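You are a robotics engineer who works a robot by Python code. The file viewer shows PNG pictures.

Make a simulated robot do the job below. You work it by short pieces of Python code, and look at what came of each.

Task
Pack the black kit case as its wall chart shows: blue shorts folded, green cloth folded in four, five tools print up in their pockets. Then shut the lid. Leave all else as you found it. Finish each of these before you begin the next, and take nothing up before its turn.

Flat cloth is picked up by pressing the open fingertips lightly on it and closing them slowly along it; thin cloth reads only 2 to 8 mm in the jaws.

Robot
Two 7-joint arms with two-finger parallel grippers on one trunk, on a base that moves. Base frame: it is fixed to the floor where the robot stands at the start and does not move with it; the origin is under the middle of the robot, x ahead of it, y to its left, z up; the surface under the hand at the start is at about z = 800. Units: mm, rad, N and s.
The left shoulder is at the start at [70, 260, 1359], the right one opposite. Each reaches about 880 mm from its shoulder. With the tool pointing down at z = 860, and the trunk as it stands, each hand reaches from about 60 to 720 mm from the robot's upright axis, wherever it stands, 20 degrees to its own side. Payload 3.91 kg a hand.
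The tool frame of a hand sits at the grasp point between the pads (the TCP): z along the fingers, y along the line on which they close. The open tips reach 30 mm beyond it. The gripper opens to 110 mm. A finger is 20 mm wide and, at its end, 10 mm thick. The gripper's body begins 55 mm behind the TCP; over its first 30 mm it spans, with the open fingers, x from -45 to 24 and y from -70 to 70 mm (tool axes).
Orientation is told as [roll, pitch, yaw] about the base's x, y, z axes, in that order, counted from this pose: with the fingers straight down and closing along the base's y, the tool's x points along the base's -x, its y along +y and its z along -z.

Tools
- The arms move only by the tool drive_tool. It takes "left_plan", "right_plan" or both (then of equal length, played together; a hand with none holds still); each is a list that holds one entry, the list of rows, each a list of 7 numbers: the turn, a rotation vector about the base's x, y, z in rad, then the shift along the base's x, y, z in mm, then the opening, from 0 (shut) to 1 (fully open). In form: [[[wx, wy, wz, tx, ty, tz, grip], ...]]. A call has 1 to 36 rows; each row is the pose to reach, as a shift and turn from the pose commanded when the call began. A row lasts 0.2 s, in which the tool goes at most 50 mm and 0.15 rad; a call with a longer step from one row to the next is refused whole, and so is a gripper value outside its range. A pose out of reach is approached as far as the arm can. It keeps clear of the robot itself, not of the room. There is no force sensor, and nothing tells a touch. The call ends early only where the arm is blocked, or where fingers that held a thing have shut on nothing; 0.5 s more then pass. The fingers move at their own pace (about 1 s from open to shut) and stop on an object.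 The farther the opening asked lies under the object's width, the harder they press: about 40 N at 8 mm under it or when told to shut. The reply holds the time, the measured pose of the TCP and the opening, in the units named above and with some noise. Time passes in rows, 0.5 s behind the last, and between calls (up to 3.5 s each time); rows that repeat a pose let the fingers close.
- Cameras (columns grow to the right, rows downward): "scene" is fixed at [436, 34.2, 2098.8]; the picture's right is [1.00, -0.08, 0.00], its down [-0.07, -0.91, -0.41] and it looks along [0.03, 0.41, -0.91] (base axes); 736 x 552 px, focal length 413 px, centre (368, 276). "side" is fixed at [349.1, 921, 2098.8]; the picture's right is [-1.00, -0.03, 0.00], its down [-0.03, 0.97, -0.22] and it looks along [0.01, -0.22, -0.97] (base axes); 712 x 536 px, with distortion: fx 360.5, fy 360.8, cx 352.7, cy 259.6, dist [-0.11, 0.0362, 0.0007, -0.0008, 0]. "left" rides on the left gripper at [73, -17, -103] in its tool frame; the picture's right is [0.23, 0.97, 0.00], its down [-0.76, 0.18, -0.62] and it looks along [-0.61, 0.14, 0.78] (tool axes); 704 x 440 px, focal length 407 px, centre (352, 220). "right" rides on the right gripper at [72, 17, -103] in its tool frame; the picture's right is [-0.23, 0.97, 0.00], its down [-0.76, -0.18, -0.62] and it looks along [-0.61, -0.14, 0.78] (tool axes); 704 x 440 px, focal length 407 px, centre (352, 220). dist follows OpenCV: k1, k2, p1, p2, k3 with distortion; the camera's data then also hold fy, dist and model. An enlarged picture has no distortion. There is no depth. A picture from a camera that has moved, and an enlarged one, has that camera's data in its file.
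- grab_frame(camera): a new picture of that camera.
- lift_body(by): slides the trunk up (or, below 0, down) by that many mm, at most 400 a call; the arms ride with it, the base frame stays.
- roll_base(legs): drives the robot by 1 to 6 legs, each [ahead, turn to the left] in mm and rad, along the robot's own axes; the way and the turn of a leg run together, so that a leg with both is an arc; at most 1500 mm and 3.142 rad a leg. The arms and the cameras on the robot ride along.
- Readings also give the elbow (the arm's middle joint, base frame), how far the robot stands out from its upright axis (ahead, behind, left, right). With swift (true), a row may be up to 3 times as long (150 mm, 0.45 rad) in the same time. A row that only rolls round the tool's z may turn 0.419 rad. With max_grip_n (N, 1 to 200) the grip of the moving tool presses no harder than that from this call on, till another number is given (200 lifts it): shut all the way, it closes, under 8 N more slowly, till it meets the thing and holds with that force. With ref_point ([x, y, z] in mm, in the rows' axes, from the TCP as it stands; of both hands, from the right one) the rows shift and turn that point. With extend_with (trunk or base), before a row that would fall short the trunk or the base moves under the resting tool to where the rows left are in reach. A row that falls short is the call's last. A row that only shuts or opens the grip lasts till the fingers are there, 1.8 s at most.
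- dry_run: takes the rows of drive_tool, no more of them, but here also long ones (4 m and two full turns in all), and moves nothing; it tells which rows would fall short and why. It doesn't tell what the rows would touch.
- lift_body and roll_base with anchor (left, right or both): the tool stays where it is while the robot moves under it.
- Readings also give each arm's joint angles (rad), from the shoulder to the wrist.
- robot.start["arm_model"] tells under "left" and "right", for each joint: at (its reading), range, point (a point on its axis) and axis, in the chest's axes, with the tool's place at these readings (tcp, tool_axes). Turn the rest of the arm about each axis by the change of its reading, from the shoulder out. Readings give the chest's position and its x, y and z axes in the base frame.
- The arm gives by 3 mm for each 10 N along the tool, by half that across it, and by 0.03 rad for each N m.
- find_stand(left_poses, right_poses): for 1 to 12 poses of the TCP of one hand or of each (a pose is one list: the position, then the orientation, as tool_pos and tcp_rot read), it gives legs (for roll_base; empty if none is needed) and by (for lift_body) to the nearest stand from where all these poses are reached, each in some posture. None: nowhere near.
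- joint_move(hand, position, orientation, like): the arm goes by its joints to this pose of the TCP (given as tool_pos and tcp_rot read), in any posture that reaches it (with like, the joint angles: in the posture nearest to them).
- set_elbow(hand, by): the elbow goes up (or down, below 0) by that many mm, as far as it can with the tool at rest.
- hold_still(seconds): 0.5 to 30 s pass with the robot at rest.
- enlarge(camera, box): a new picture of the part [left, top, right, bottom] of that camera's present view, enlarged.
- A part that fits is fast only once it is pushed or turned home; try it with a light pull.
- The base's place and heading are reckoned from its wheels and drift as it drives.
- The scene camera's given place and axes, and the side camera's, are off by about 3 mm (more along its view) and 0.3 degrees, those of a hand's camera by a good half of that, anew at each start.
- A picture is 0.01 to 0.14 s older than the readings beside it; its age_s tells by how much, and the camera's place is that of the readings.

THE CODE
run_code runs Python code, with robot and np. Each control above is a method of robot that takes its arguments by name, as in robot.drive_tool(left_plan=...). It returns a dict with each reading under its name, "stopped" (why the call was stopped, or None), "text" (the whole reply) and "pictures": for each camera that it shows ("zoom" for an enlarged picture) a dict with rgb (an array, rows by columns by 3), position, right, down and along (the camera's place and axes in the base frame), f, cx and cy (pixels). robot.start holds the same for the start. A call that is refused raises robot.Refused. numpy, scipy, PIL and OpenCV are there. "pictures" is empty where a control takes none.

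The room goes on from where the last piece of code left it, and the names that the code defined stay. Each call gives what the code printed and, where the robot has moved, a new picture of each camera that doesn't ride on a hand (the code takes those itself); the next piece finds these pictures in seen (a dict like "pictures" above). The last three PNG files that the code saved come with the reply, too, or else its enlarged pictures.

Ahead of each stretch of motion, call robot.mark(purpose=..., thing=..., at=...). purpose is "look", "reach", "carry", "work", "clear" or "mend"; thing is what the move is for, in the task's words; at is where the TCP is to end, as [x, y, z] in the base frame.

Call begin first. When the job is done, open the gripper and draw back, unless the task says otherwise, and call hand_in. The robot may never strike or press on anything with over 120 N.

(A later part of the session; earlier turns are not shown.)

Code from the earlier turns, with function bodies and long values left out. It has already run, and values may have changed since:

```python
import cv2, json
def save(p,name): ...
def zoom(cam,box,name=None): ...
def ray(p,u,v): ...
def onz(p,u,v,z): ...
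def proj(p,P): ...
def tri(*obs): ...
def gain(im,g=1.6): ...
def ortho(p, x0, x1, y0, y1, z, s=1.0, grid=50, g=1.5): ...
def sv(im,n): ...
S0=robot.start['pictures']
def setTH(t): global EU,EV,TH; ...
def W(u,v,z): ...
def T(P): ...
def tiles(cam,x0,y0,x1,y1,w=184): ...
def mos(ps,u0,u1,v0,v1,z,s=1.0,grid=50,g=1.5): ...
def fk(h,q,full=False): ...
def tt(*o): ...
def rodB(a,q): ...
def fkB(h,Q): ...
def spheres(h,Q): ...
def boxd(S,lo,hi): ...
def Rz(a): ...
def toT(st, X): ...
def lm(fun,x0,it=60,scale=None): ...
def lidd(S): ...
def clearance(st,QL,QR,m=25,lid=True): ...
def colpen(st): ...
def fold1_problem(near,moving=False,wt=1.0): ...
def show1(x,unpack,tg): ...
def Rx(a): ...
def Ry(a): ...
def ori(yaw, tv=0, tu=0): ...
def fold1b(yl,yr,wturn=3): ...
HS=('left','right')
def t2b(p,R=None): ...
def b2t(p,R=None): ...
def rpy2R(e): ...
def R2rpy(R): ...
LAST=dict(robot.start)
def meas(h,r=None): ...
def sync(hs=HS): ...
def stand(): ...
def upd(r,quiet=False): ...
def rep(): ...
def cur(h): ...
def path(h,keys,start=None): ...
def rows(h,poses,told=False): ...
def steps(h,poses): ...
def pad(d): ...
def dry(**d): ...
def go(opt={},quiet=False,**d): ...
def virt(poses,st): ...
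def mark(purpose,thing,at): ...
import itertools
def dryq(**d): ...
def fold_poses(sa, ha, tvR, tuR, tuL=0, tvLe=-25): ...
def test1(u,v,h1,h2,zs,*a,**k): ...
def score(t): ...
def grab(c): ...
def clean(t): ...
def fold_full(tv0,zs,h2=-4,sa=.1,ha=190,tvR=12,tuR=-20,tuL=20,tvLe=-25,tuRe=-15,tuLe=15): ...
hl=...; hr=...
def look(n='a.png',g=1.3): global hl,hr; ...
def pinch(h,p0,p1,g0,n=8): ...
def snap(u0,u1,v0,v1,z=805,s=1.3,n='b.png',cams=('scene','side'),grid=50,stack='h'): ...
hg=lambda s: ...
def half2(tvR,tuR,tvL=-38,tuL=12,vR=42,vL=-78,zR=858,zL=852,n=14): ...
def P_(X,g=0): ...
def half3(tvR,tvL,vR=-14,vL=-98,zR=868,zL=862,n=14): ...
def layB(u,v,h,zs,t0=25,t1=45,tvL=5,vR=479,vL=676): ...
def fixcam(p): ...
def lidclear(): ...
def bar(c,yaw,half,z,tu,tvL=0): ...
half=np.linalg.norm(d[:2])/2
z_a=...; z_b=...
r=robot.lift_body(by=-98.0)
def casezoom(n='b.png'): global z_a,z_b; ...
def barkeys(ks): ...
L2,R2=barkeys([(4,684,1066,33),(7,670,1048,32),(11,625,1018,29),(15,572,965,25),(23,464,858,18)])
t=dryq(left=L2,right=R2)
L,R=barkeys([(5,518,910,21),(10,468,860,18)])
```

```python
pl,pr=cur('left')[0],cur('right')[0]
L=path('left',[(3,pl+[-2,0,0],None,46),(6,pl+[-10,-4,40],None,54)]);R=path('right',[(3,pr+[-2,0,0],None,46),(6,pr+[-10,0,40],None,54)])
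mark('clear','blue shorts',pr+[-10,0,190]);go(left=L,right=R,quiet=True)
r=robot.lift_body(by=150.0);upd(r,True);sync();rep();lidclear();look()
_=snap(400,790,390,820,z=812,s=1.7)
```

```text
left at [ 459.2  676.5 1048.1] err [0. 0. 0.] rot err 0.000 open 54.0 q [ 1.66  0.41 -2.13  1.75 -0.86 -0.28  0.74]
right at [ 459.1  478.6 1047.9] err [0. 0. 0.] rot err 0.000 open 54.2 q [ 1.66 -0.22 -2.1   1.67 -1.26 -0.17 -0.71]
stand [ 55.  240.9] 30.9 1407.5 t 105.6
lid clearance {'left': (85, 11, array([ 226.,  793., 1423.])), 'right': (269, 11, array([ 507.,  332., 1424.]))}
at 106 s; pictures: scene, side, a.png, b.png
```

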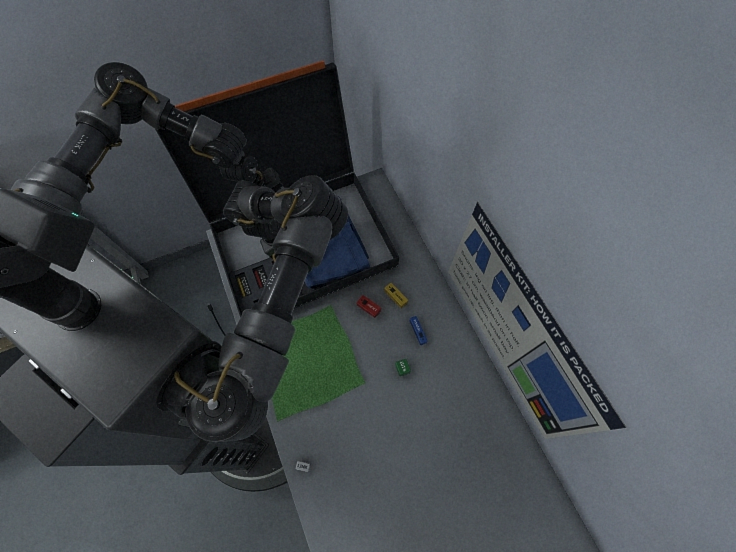

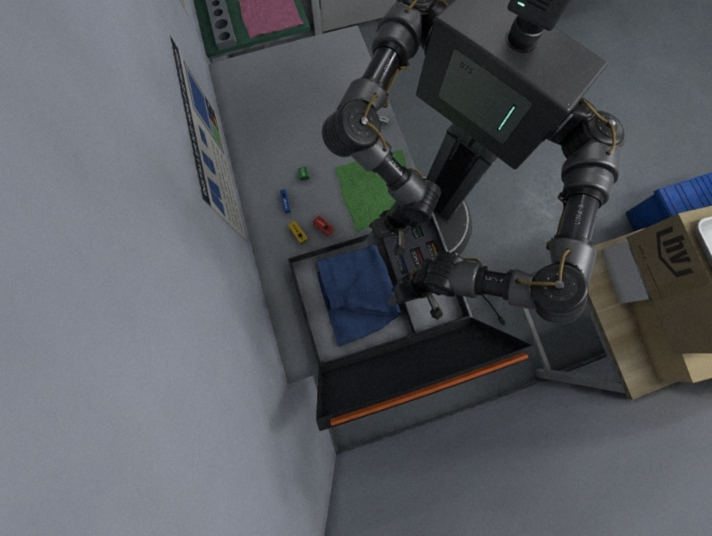

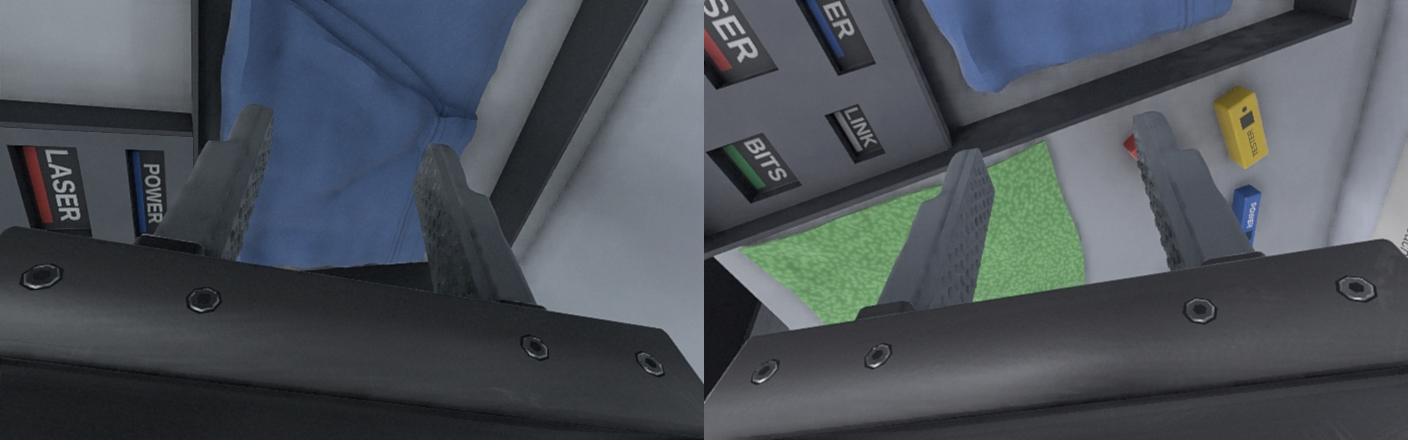

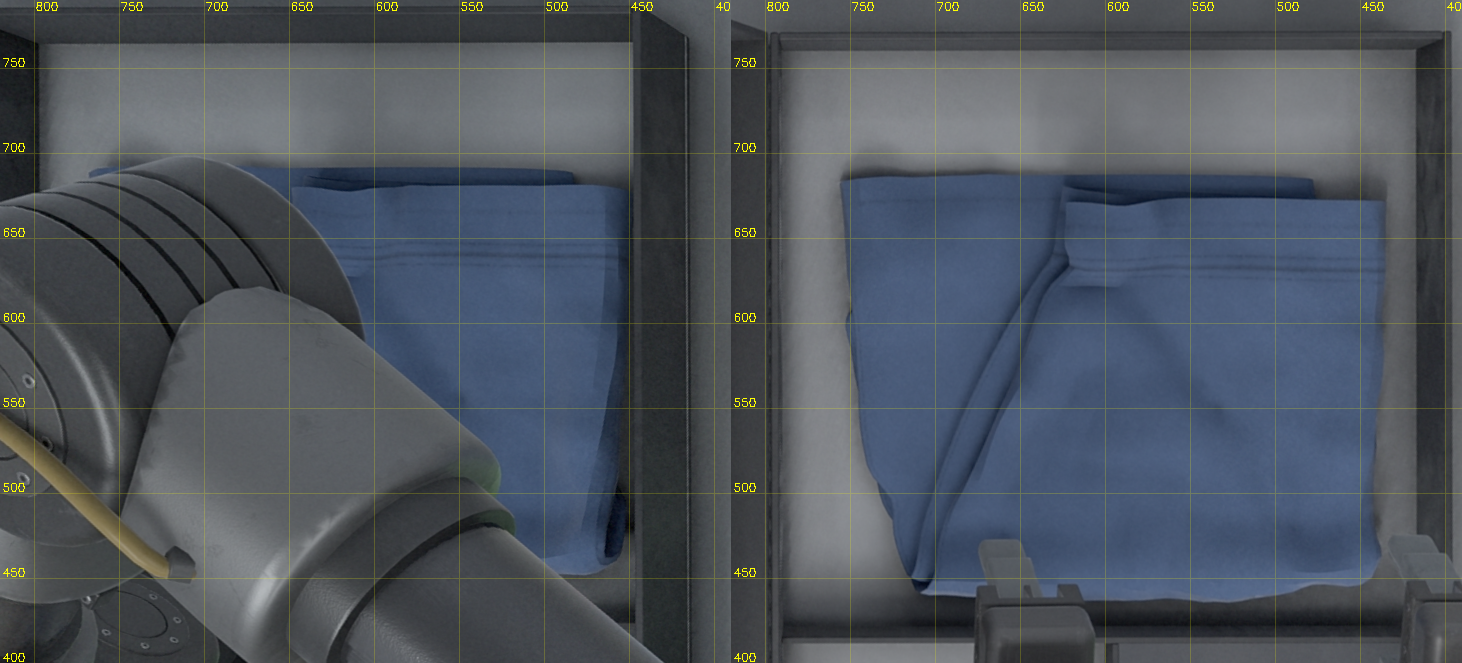

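```python
def gk(u,z,t=0,g=0): return (np.array([u,342.,z]),ori(-90,0,t),g),(np.array([u,130.,z]),ori(-90,0,t),g)
for tend in (20,10,0):
    X=[gk(362,930),gk(362,830),gk(395,958),gk(340,897,tend/2),gk(283,850,tend),gk(275,920,tend)]
    L=[x[0] for x in X];R=[x[1] for x in X]
    L+=[(np.array([330,260,930.]),ori(-45),60),(np.array([330,236,900.]),ori(0),60),(np.array([330,236,830.]),ori(0),60),(np.array([330,236,1050.]),ori(0),0),(np.array([370,696,1050.]),ori(-90),0),(np.array([370,696,950.]),ori(-90),0),(np.array([275,696,850.]),ori(-90),0)]
    R+=[(np.array([300,0,930.]),ori(-90),60)]
    print(tend,clean(dryq(left=L,right=R)))
```

```text
20 left hand would fall short: row 7, 8, 9, 10, 11 (row 7: the arm would meet the robot's body; short by 38.0 mm and 0.314 rad; another posture of the arm reaches the last pose)
right hand would fall short: row 4, 5, 6, 7, 8, 9, 10, 11, 12, 13 (row 4: joint 3, 5 at its end (1 is at the shoulder); short by 7.0 mm and 0.017 rad; another posture of the arm reaches the last pose)
10 left hand would fall short: row 7, 8, 9, 10, 11 (row 7: the arm would meet the robot's body; short by 33.0 mm and 0.279 rad; another posture of the arm reaches the last pose)
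right hand would fall short: row 5, 6, 7 (row 5: joint 3, 5 at its end (1 is at the shoulder); short by 25.0 mm and 0.035 rad; another posture of the arm reaches the last pose)
0 left hand would fall short: row 7, 8, 9, 10, 11 (row 7: the arm would meet the robot's body; short by 25.0 mm and 0.209 rad; another posture of the arm reaches the last pose)
right hand would fall short: row 6, 7, 8, 9, 10, 11, 12, 13 (row 6: joint 3, 5 at its end (1 is at the shoulder); short by 7.0 mm and 0.0 rad; another posture of the arm reaches the last pose)
at 106 s; pictures: scene, side
```

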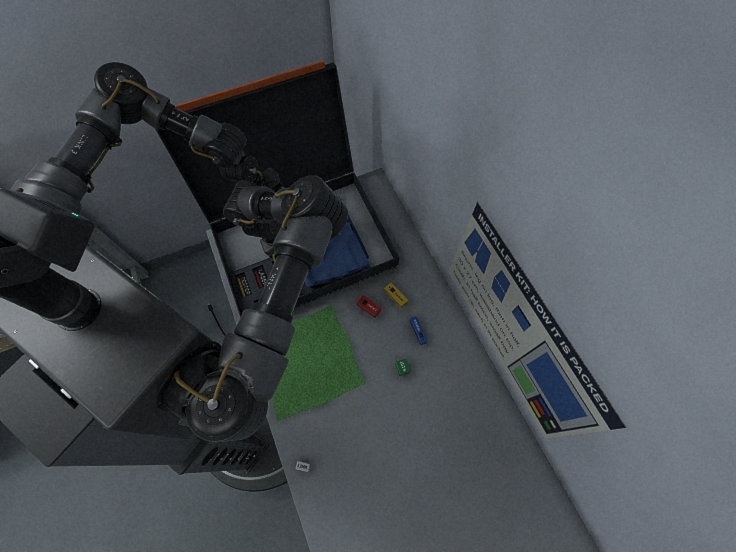

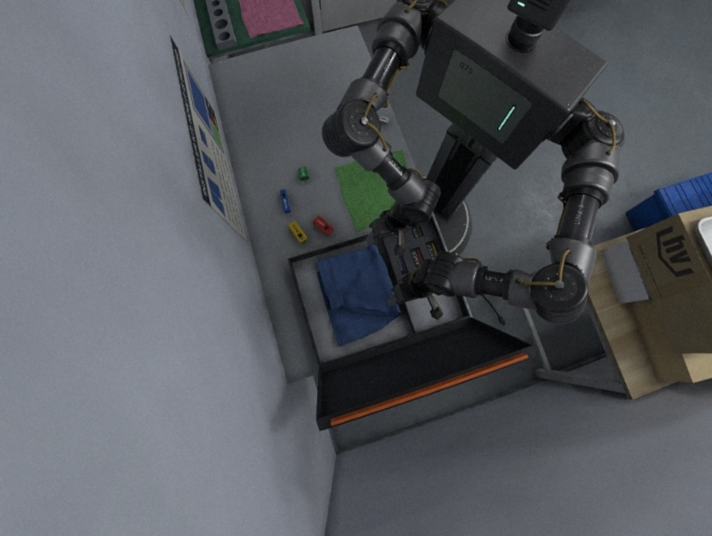

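```python
s=stand()
for h,zs,d in itertools.product((4,12),(1407,1330),(1,-1)):
    if d==1: X=[gk(362,930),gk(362,830),gk(335,958,-8),gk(390,897,-16),gk(447,850,-24),gk(455,920,-20)];uc=400
    else: X=[gk(362,930),gk(362,830),gk(420,958),gk(365,897,8),gk(308,850,15),gk(300,920,10)];uc=355
    L=[x[0] for x in X];R=[x[1] for x in X]
    L+=[(np.array([uc,236,900.]),ori(0),60),(np.array([uc,236,830.]),ori(0),60),(np.array([uc,236,1050.]),ori(0),0)]
    R+=[(np.array([uc,-30,930.]),ori(-90),60)]*3
    print(h,zs,d,clean(dryq(left=virt(L,np.array([s[0],s[1],np.radians(h),zs])),right=virt(R,np.array([s[0],s[1],np.radians(h),zs])))))
```

```text
4 1407 1 left hand would fall short: row 7, 9 (row 7: joint 5, 7 at its end (1 is at the shoulder); short by 5.0 mm and 0.07 rad; the last pose is in reach with the trunk moved by -300.0 mm)
4 1407 -1 left hand would fall short: row 7, 8, 9 (row 7: joint 5, 7 at its end (1 is at the shoulder); short by 32.0 mm and 0.436 rad; the last pose is in reach with the trunk moved by -50.0 mm)
4 1330 1 left hand would fall short: row 7, 8, 9 (row 7: joint 5, 7 at its end (1 is at the shoulder); short by 22.0 mm and 0.297 rad; the last pose is in reach with the trunk moved by -200.0 mm)
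4 1330 -1 left hand would fall short: row 5, 6, 7, 8, 9 (row 5: the arm would meet the other arm; short by 5.0 mm and 0.0 rad; another posture of the arm reaches the last pose)
right hand would fall short: row 7 (row 7: joint 3, 4 at its end (1 is at the shoulder); short by 155.0 mm and 0.157 rad; another posture of the arm reaches the last pose)
12 1407 1 left hand would fall short: row 9 (row 9: joint 5, 7 at its end (1 is at the shoulder); short by 133.0 mm and 0.0 rad; the last pose is in reach with the trunk moved by -100.0 mm)
12 1407 -1 left hand would fall short: row 7, 9 (row 7: joint 5, 7 at its end (1 is at the shoulder); short by 11.0 mm and 0.175 rad; the last pose is in reach with the trunk moved by -50.0 mm)
12 1330 1 left hand would fall short: row 7, 8, 9 (row 7: joint 5, 7 at its end (1 is at the shoulder); short by 13.0 mm and 0.175 rad; the last pose is in reach with the trunk moved by -50.0 mm)
12 1330 -1 left hand would fall short: row 7, 8, 9 (row 7: the arm would meet the other arm; short by 97.0 mm and 1.274 rad; another posture of the arm reaches the last pose)
right hand would fall short: row 5, 6, 7, 8, 9 (row 5: joint 3, 5 at its end (1 is at the shoulder); short by 16.0 mm and 0.035 rad; the last pose is in reach with the trunk moved by -450.0 mm)
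at 106 s; pictures: scene, side
```

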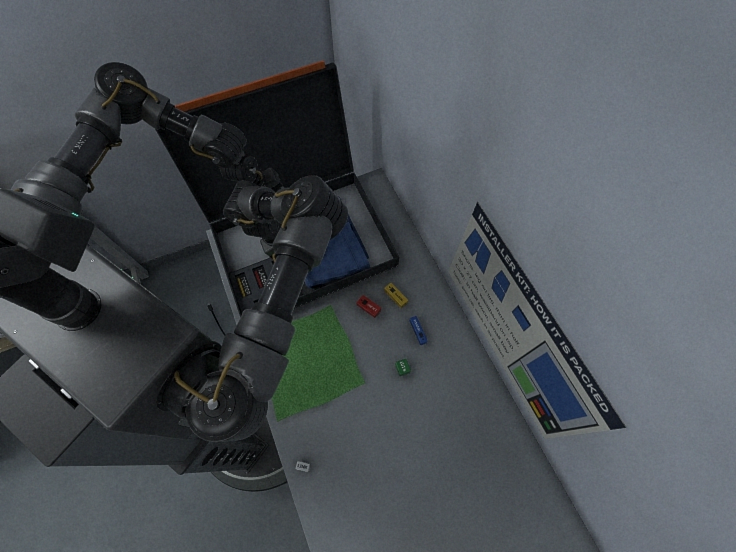

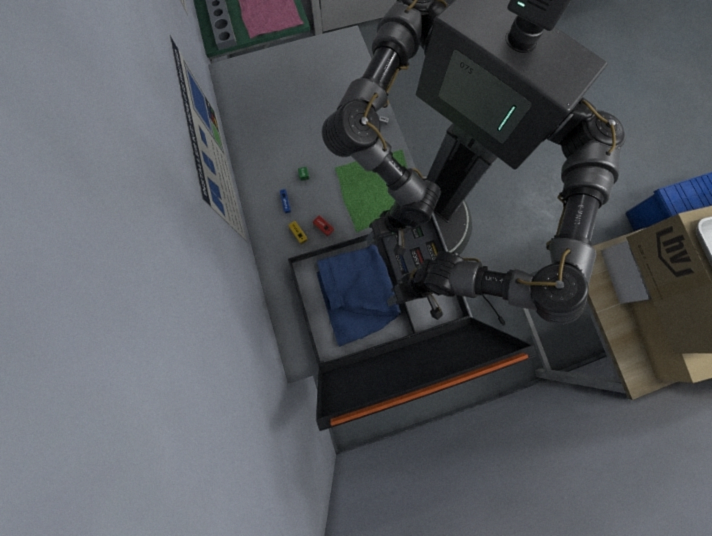

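```python
for h,zs,yb in itertools.product((8,14),(1407,1340),(-90,-270)):
    X=[gk(362,930),gk(362,830),gk(335,958,-8),gk(390,897,-16),gk(447,850,-24),gk(455,920,-20)];uc=400
    L=[x[0] for x in X];R=[x[1] for x in X]
    L+=[(np.array([uc,236,900.]),ori(-180),60),(np.array([uc,236,830.]),ori(-180),60),(np.array([uc,236,1045.]),ori(-180),0)]
    R+=[(np.array([uc+60,-10,960.]),ori(-90),60)]*3
    A=np.array([s[0],s[1],np.radians(h),zs]);B=A.copy();B[2]=np.radians(40)
    Lv=virt(L,A)+virt(P_([((375,696,1045),ori(yb)),((375,696,955),ori(yb)),((272,696,850),ori(yb))]),B)
    print(h,zs,yb,clean(dryq(left=Lv,right=virt(R,A))))
```

```text
8 1407 -90 every row is in reach
8 1407 -270 left hand would fall short: row 10, 11, 12 (row 10: joint 5, 7 at its end (1 is at the shoulder); short by 58.0 mm and 0.908 rad; another posture of the arm reaches the last pose)
8 1340 -90 every row is in reach
8 1340 -270 left hand would fall short: row 10, 11, 12 (row 10: joint 5, 7 at its end (1 is at the shoulder); short by 68.0 mm and 1.03 rad; another posture of the arm reaches the last pose)
14 1407 -90 every row is in reach
14 1407 -270 left hand would fall short: row 10, 11, 12 (row 10: joint 5, 7 at its end (1 is at the shoulder); short by 63.0 mm and 0.908 rad; another posture of the arm reaches the last pose)
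14 1340 -90 every row is in reach
14 1340 -270 left hand would fall short: row 10, 11, 12 (row 10: joint 5, 7 at its end (1 is at the shoulder); short by 73.0 mm and 1.047 rad; another posture of the arm reaches the last pose)
at 106 s; pictures: scene, side
```

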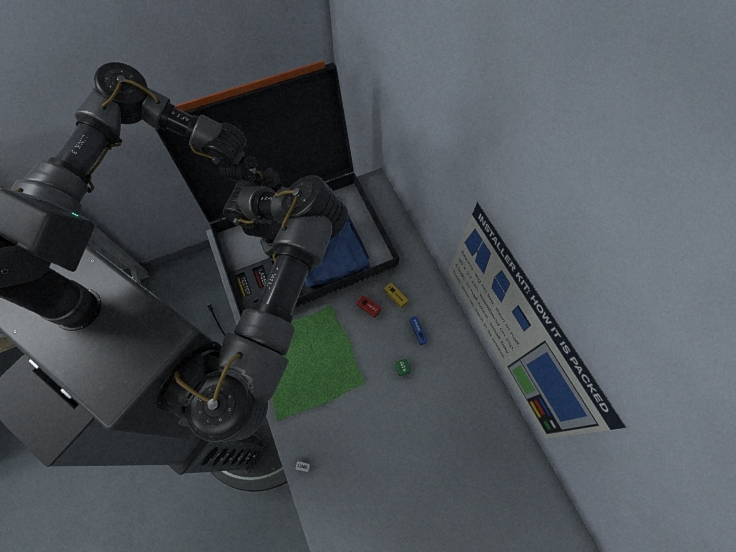

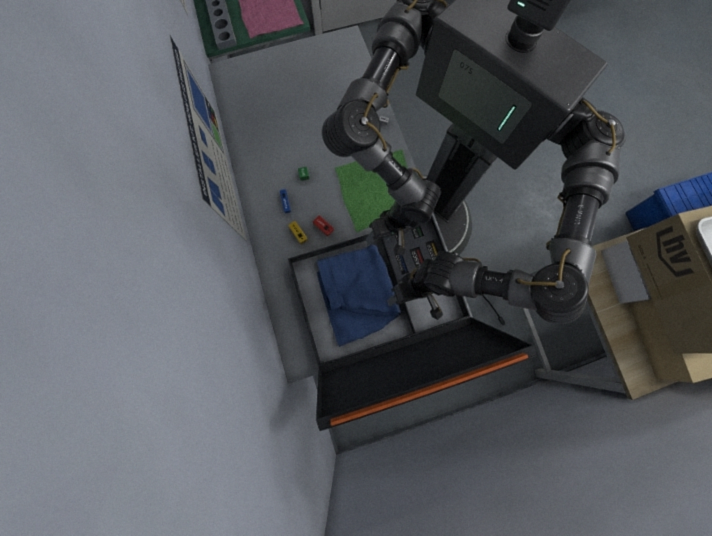

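```python
mark('reach','green cloth',(362,130,895))
r=robot.roll_base(legs=[[0,float(np.radians(-20))]]);upd(r,True);sync()
L=path('left',[(7,(400,372,985),ori(-94,0,4),60),(11,(362,342,895),ori(-90),60)]);R=path('right',[(7,(395,160,985),ori(-94,0,4),60),(11,(362,130,895),ori(-90),60)])
t=dryq(left=L,right=R);print(clean(t),steps('left',L),steps('right',R))
if 'every row' in t:
    go(left=L,right=R);look()
    sv(np.hstack([mos(fixcam(p),180,560,40,420,802,1.8,50,1.2) for p in (hl,hr)]),'b.png')
    zz=snap(400,790,390,820,z=812,s=1.7,n='c.png')
```

```text
every row is in reach (np.float64(45.0), np.float64(0.055)) (np.float64(40.1), np.float64(0.053))
left at [362.5 340.6 895.1] err [ 0.5 -1.4  0.1] rot err 0.005 open 59.8 q [ 1.26 -0.04 -2.2   1.81 -1.04 -0.44  1.65]
right at [362.6 128.8 895.1] err [ 0.6 -1.2  0.1] rot err 0.005 open 60.3 q [ 1.17  0.32 -2.17  2.09 -1.1  -0.69 -1.23]
stand [ 57.  240.4] 10.5 1407.7 t 109.9
at 110 s; pictures: scene, side, a.png, b.png, c.png
```

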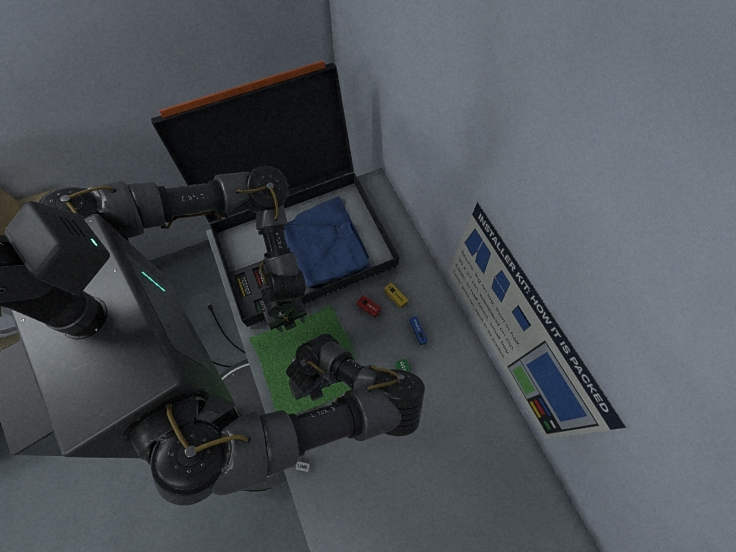

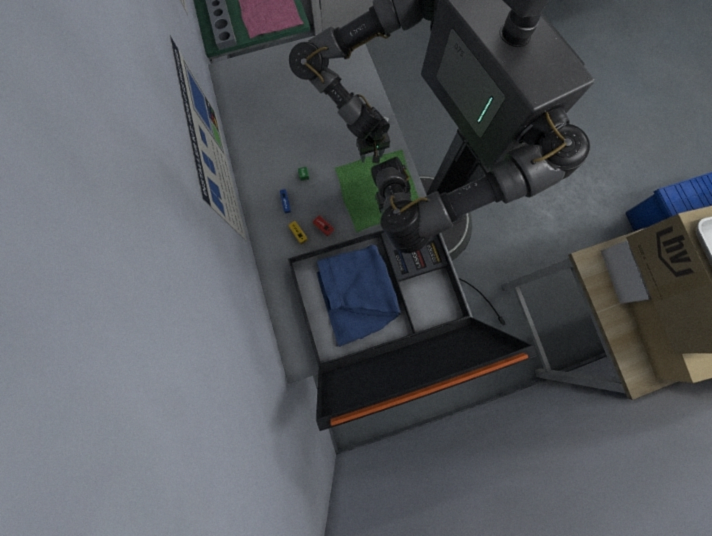

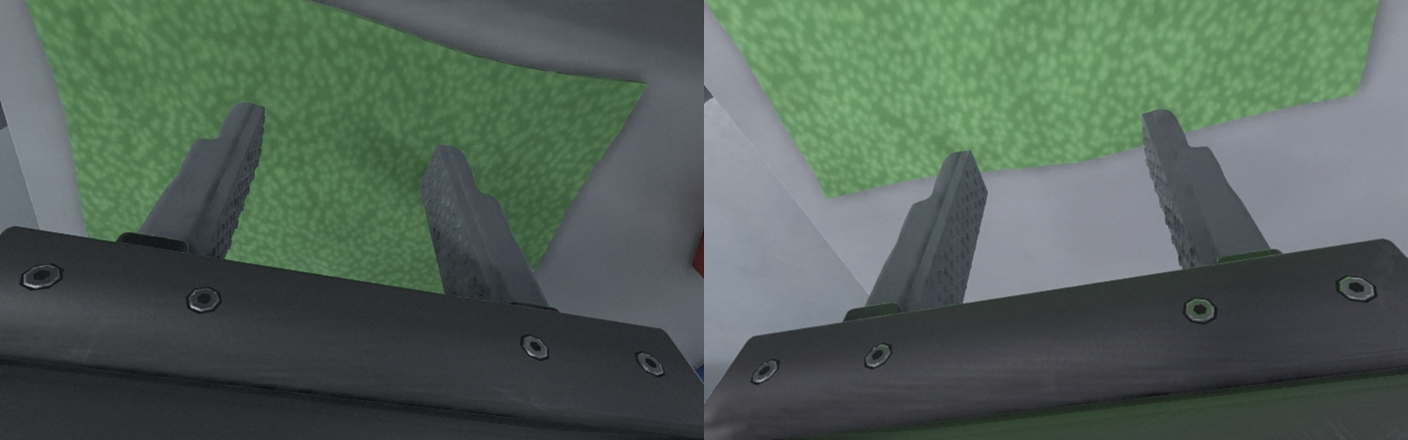

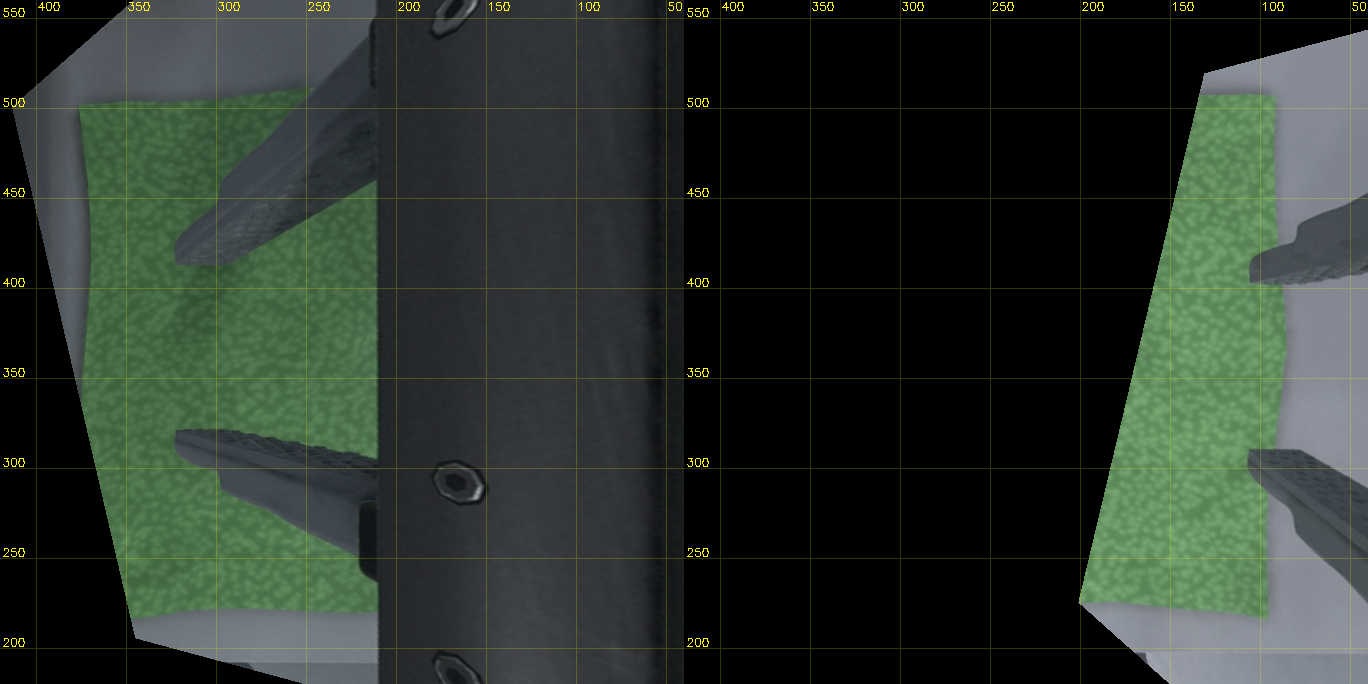

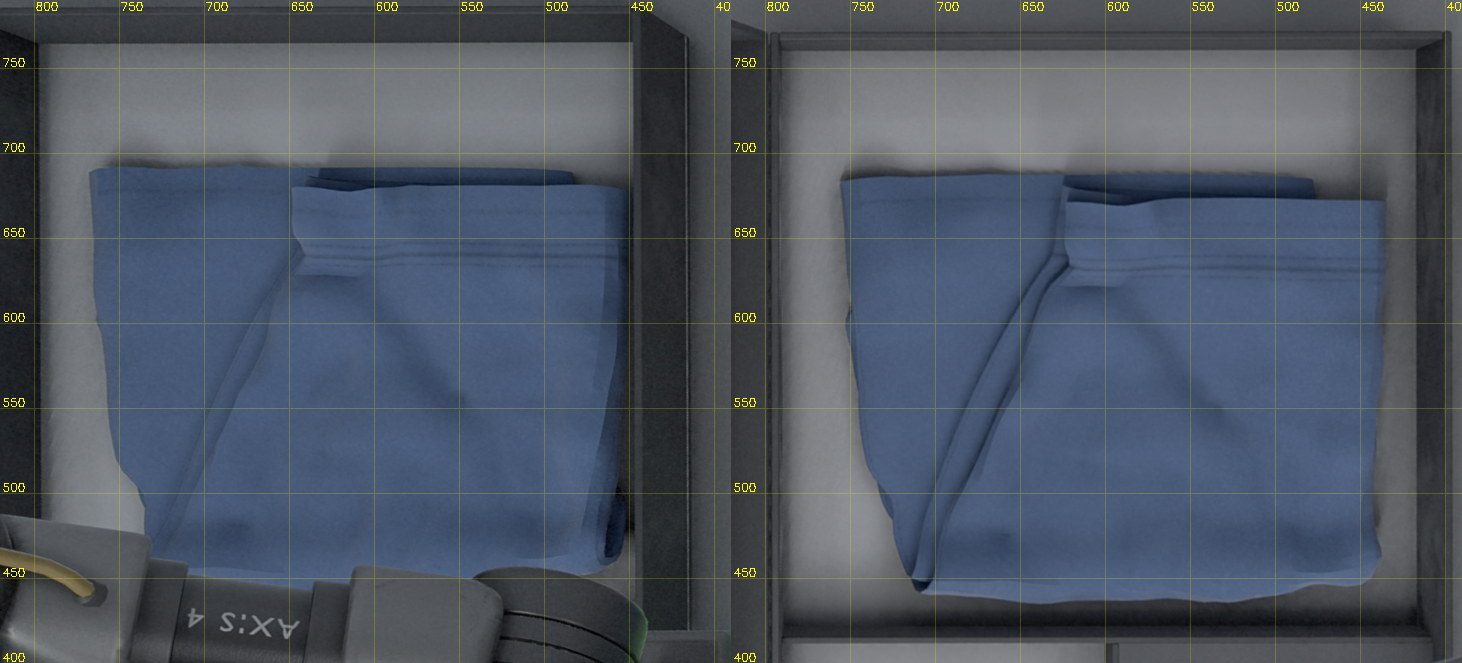

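```python
def zat(cam,P,w=118):
    c=proj(S0[cam],W(*P));return zoom(cam,[int(c[0]-w/2),int(c[1]-w*.375),int(c[0]+w/2),int(c[1]+w*.375)])
def stackz(cam,P,w=60,n=8):
    ps=[zat(cam,P,w) for _ in range(n)];q=dict(ps[0]);q['rgb']=np.mean([p['rgb'] for p in ps],0).astype(np.float32);return q
qa=stackz('side',(620,700,815),70);qb=stackz('scene',(620,700,815),70)
def stretch(im):
    g=im.astype(float).mean(2);b=im[...,2].astype(float)-im[...,0];m=b>12
    lo,hi=np.percentile(g[m],[1,99.5]);return np.clip((cv2.GaussianBlur(g,(0,0),1)-lo)/(hi-lo)*255,0,255).astype(np.uint8)
ia,ib=[mos(q,510,720,620,790,812,4,0,1.0) for q in (qa,qb)]
sv(np.hstack([gain(ia,1.6),gain(ib,1.6)]),'a.png');sv(np.hstack([stretch(ia),stretch(ib)]),'b.png')
```

```text
at 110 s; pictures: a.png, b.png
```

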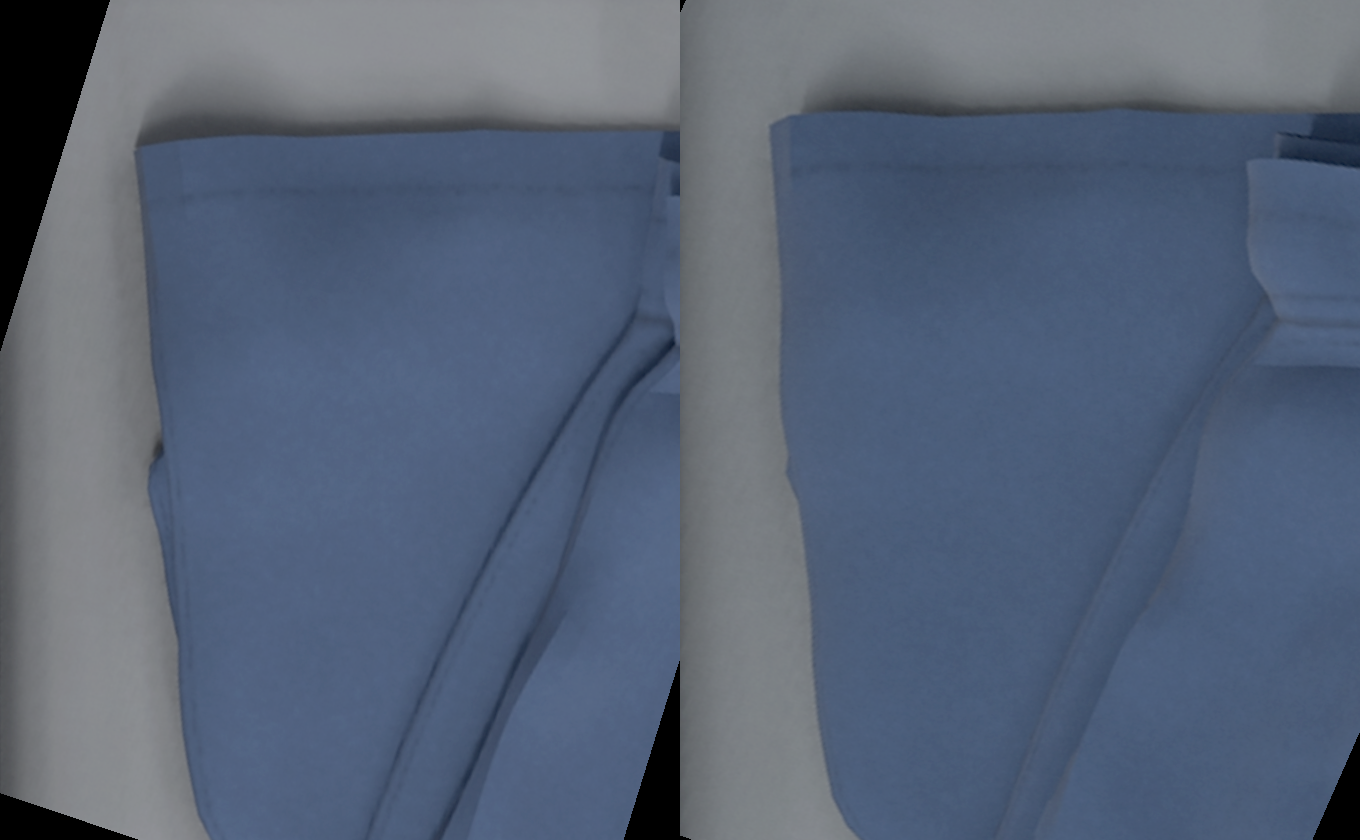

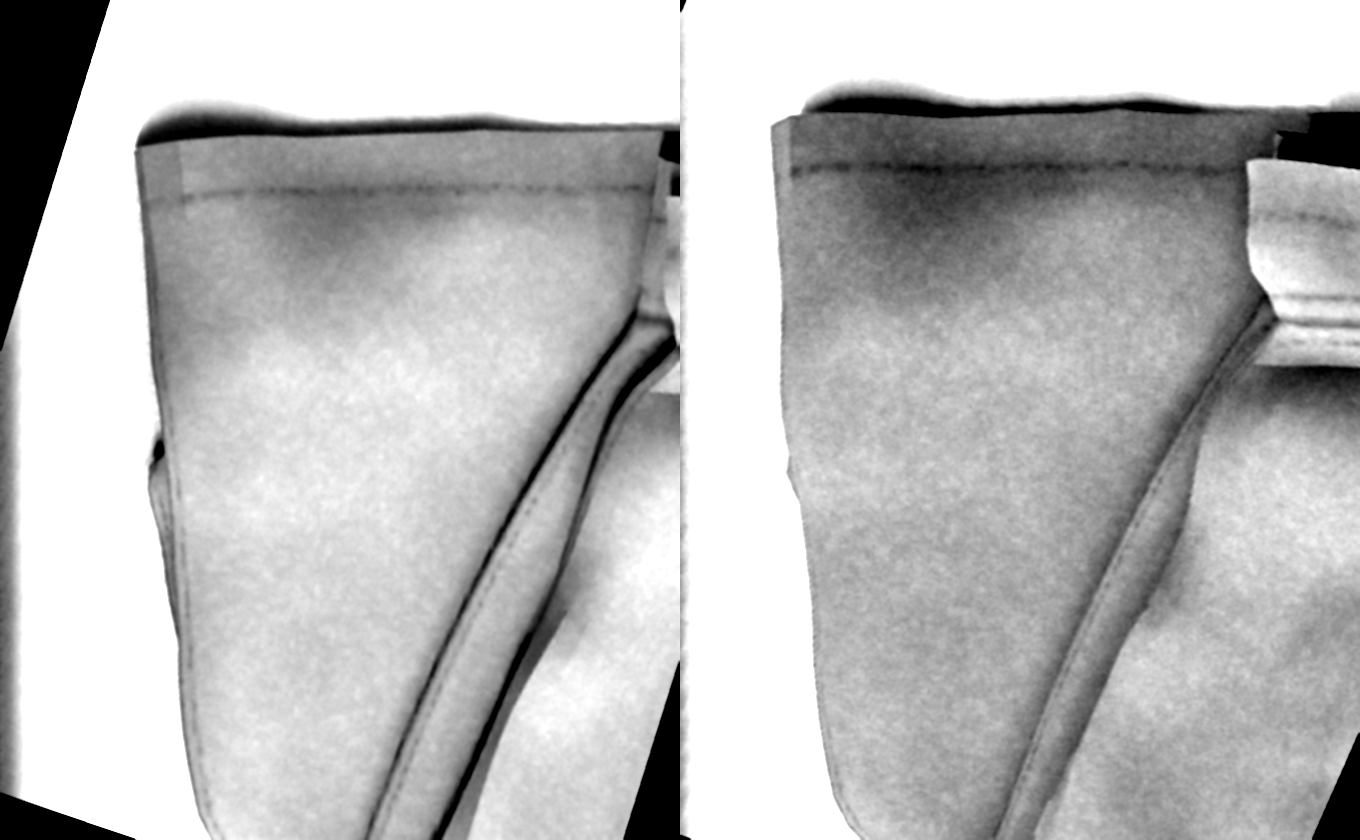

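```python
mark('reach','green cloth',(363,130,829.3))
L=path('left',[(3,(361,341,846)),(6,(361,341,830.5))]);R=path('right',[(3,(363,130,846)),(6,(363,130,830.5))])
go(left=L,right=R)
e=[b2t(meas(h)[0])[2] for h in HS];print(e)
```

```text
left at [361.7 339.6 832.6] err [ 0.7 -1.4  2.1] rot err 0.005 open 59.8 q [ 1.1  -0.02 -2.2   1.61 -0.97 -0.49  1.44]
right at [363.6 128.5 832.7] err [ 0.6 -1.5  2.2] rot err 0.007 open 60.3 q [ 1.04  0.34 -2.19  1.88 -0.93 -0.7  -1.48]
stand [ 57.  240.4] 10.5 1407.8 t 111.4
[np.float64(832.6), np.float64(832.7)]
at 111 s; pictures: scene, side
```

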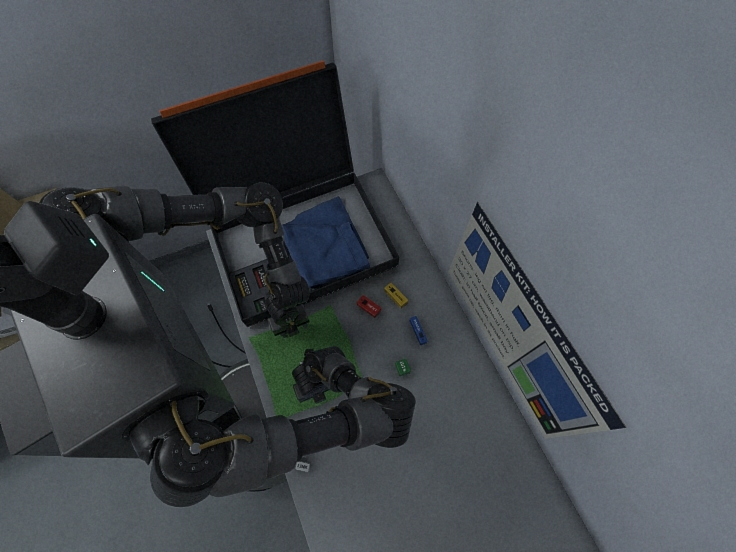

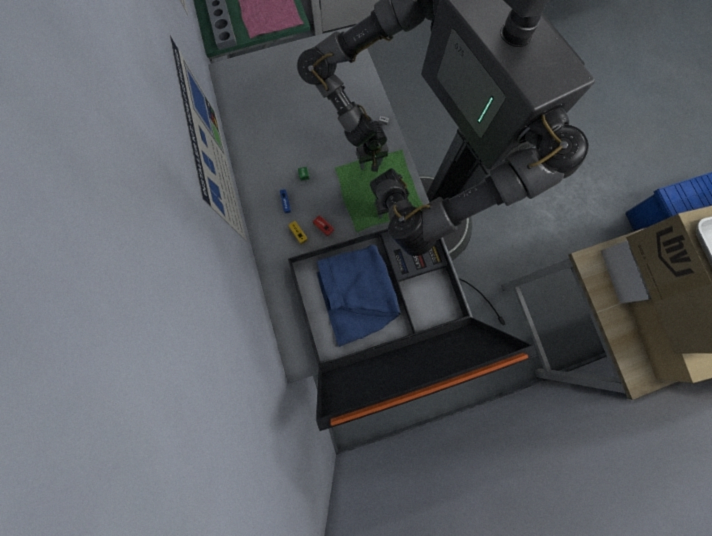

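```python
mark('work','green cloth',(340,130,962))
go(left=pinch('left',(361,341,830.3),(361,341,830.3),60,8),right=pinch('right',(363,130,830.3),(363,130,830.3),60,8))
look('c.png')
if min(LAST['left_opening'],LAST['right_opening'])>1.2:
    L=path('left',[(3,(361,341,850)),(11,(338,341.5,966),ori(-90,0,-6))]);R=path('right',[(3,(363,130,850)),(11,(338,129.5,966),ori(-90,0,-6))])
    t=dryq(left=L,right=R);print(clean(t),steps('left',L),steps('right',R))
    if 'every row' in t:
        go(left=L,right=R);look();_=snap(200,560,30,420,z=802,s=1.7)
```

```text
left at [361.9 338.9 832.6] err [ 0.9 -2.1  2.3] rot err 0.004 open 5.5 q [ 1.1  -0.02 -2.2   1.61 -0.98 -0.49  1.45]
right at [362.7 129.2 832.7] err [-0.3 -0.8  2.4] rot err 0.006 open 6.3 q [ 1.04  0.35 -2.19  1.89 -0.92 -0.71 -1.5 ]
stand [ 57.  240.4] 10.5 1407.4 t 120.4
every row is in reach (np.float64(20.1), np.float64(0.013)) (np.float64(20.2), np.float64(0.013))
left at [338.6 340.2 966.1] err [ 0.6 -1.3  0.1] rot err 0.007 open 3.6 q [ 1.34 -0.01 -2.03  2.   -1.23 -0.3   1.81]
right at [338.6 128.  965.9] err [ 0.6 -1.5 -0.1] rot err 0.003 open 5.0 q [ 1.3   0.31 -2.12  2.32 -1.19 -0.53 -1.  ]
stand [ 57.  240.4] 10.5 1407.7 t 123.4
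at 125 s; pictures: scene, side, c.png, a.png, b.png
```

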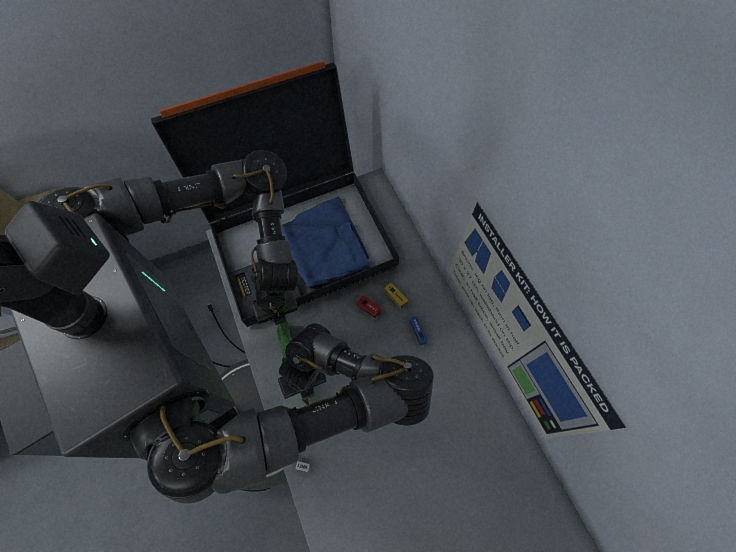

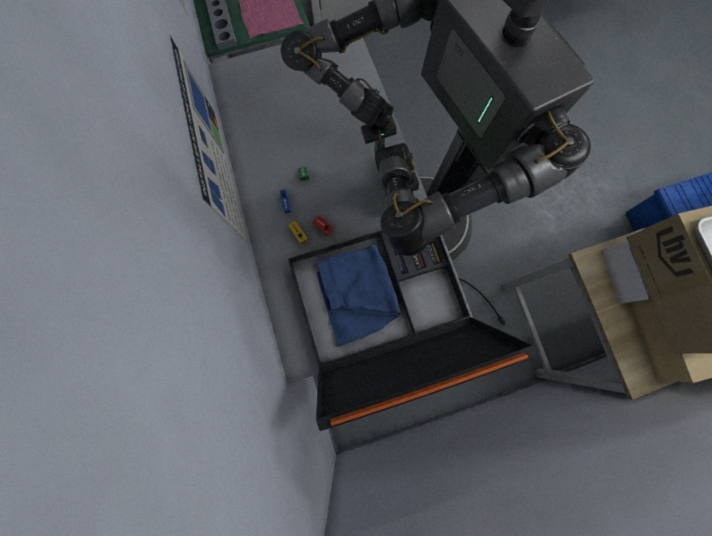

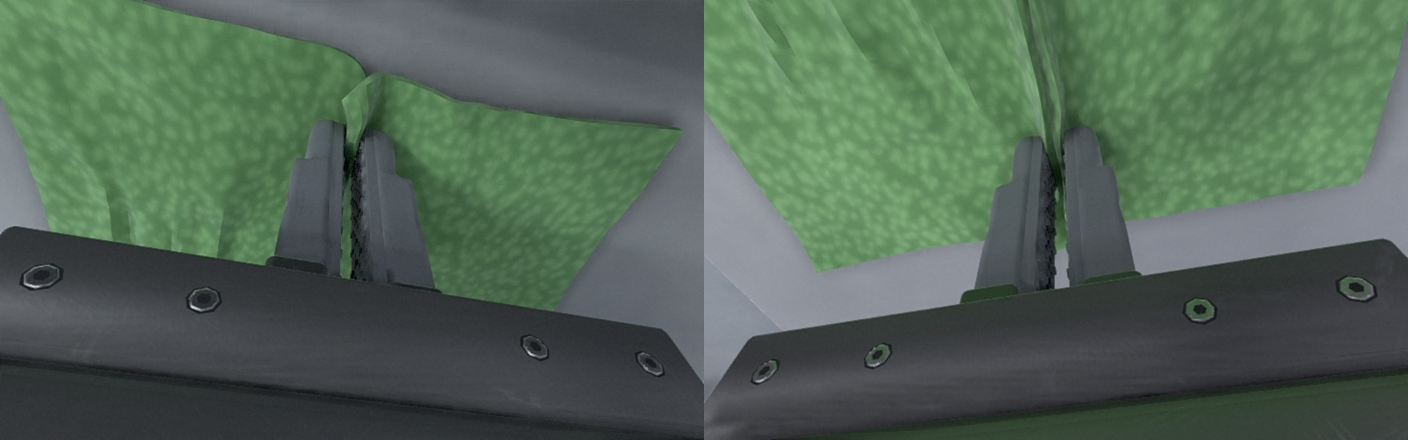

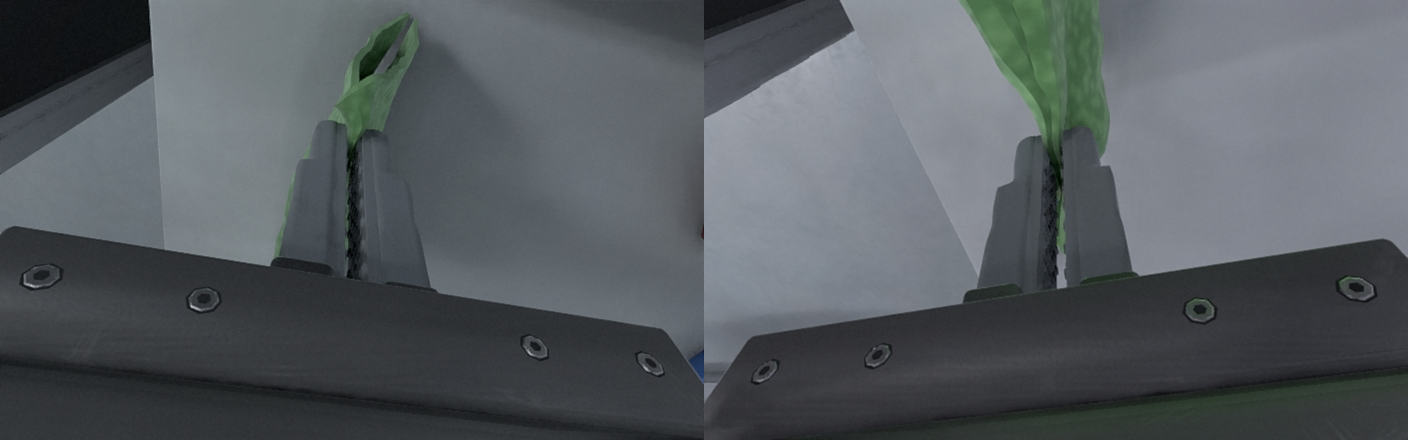

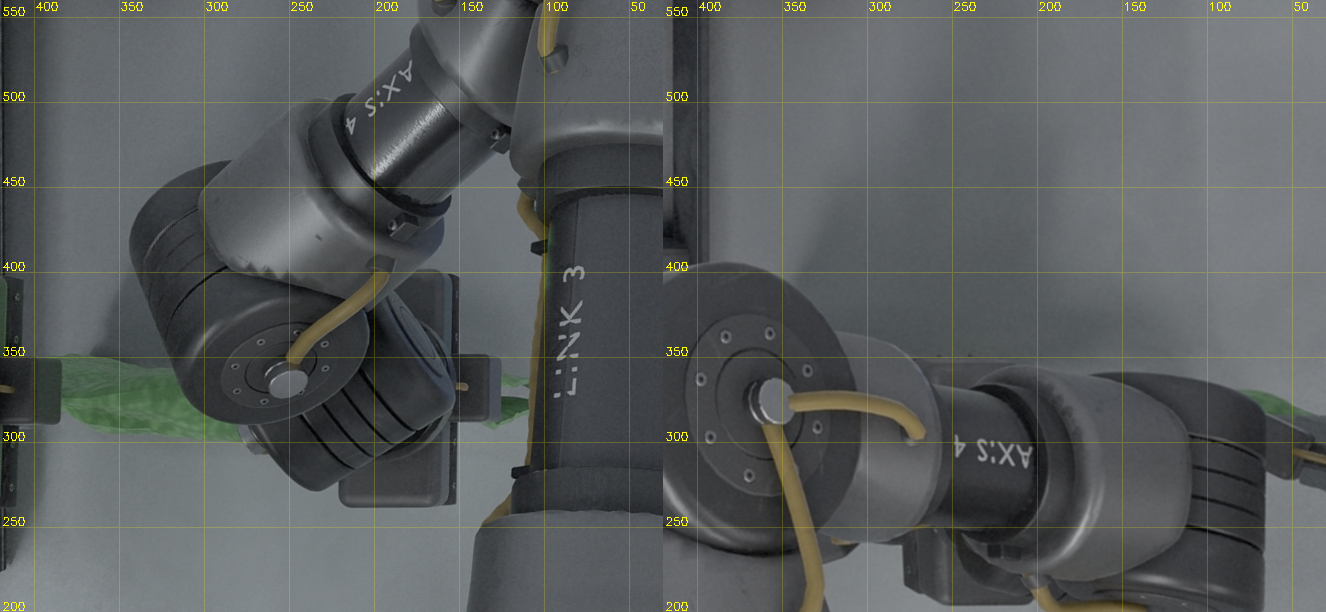

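```python
ks=[(3,350,947,-8),(7,383,925,-13),(11,428,884,-20),(16,470,848,-26)]
L=path('left',[(n_,(u,341.5,z),ori(-90,0,t_)) for n_,u,z,t_ in ks]);R=path('right',[(n_,(u,129.5,z),ori(-90,0,t_)) for n_,u,z,t_ in ks])
t=dryq(left=L,right=R);print(clean(t),steps('left',L),steps('right',R))
if 'every row' in t:
    mark('work','green cloth',R[-1][0]);go(left=L,right=R);look();_=snap(250,560,30,420,z=802,s=1.7)
```

```text
every row is in reach (np.float64(16.4), np.float64(0.031)) (np.float64(16.4), np.float64(0.031))
left at [470.6 339.4 847.8] err [ 0.6 -2.1 -0.2] rot err 0.006 open 3.6 q [ 1.11 -0.34 -2.37  0.58 -1.15  0.6   0.87]
right at [470.4 127.6 846.9] err [ 0.4 -1.9 -1.1] rot err 0.004 open 4.8 q [ 1.18  0.32 -2.12  1.34 -0.98  0.21 -1.91]
stand [ 57.  240.4] 10.5 1407.2 t 128.8
at 129 s; pictures: scene, side, a.png, b.png
```

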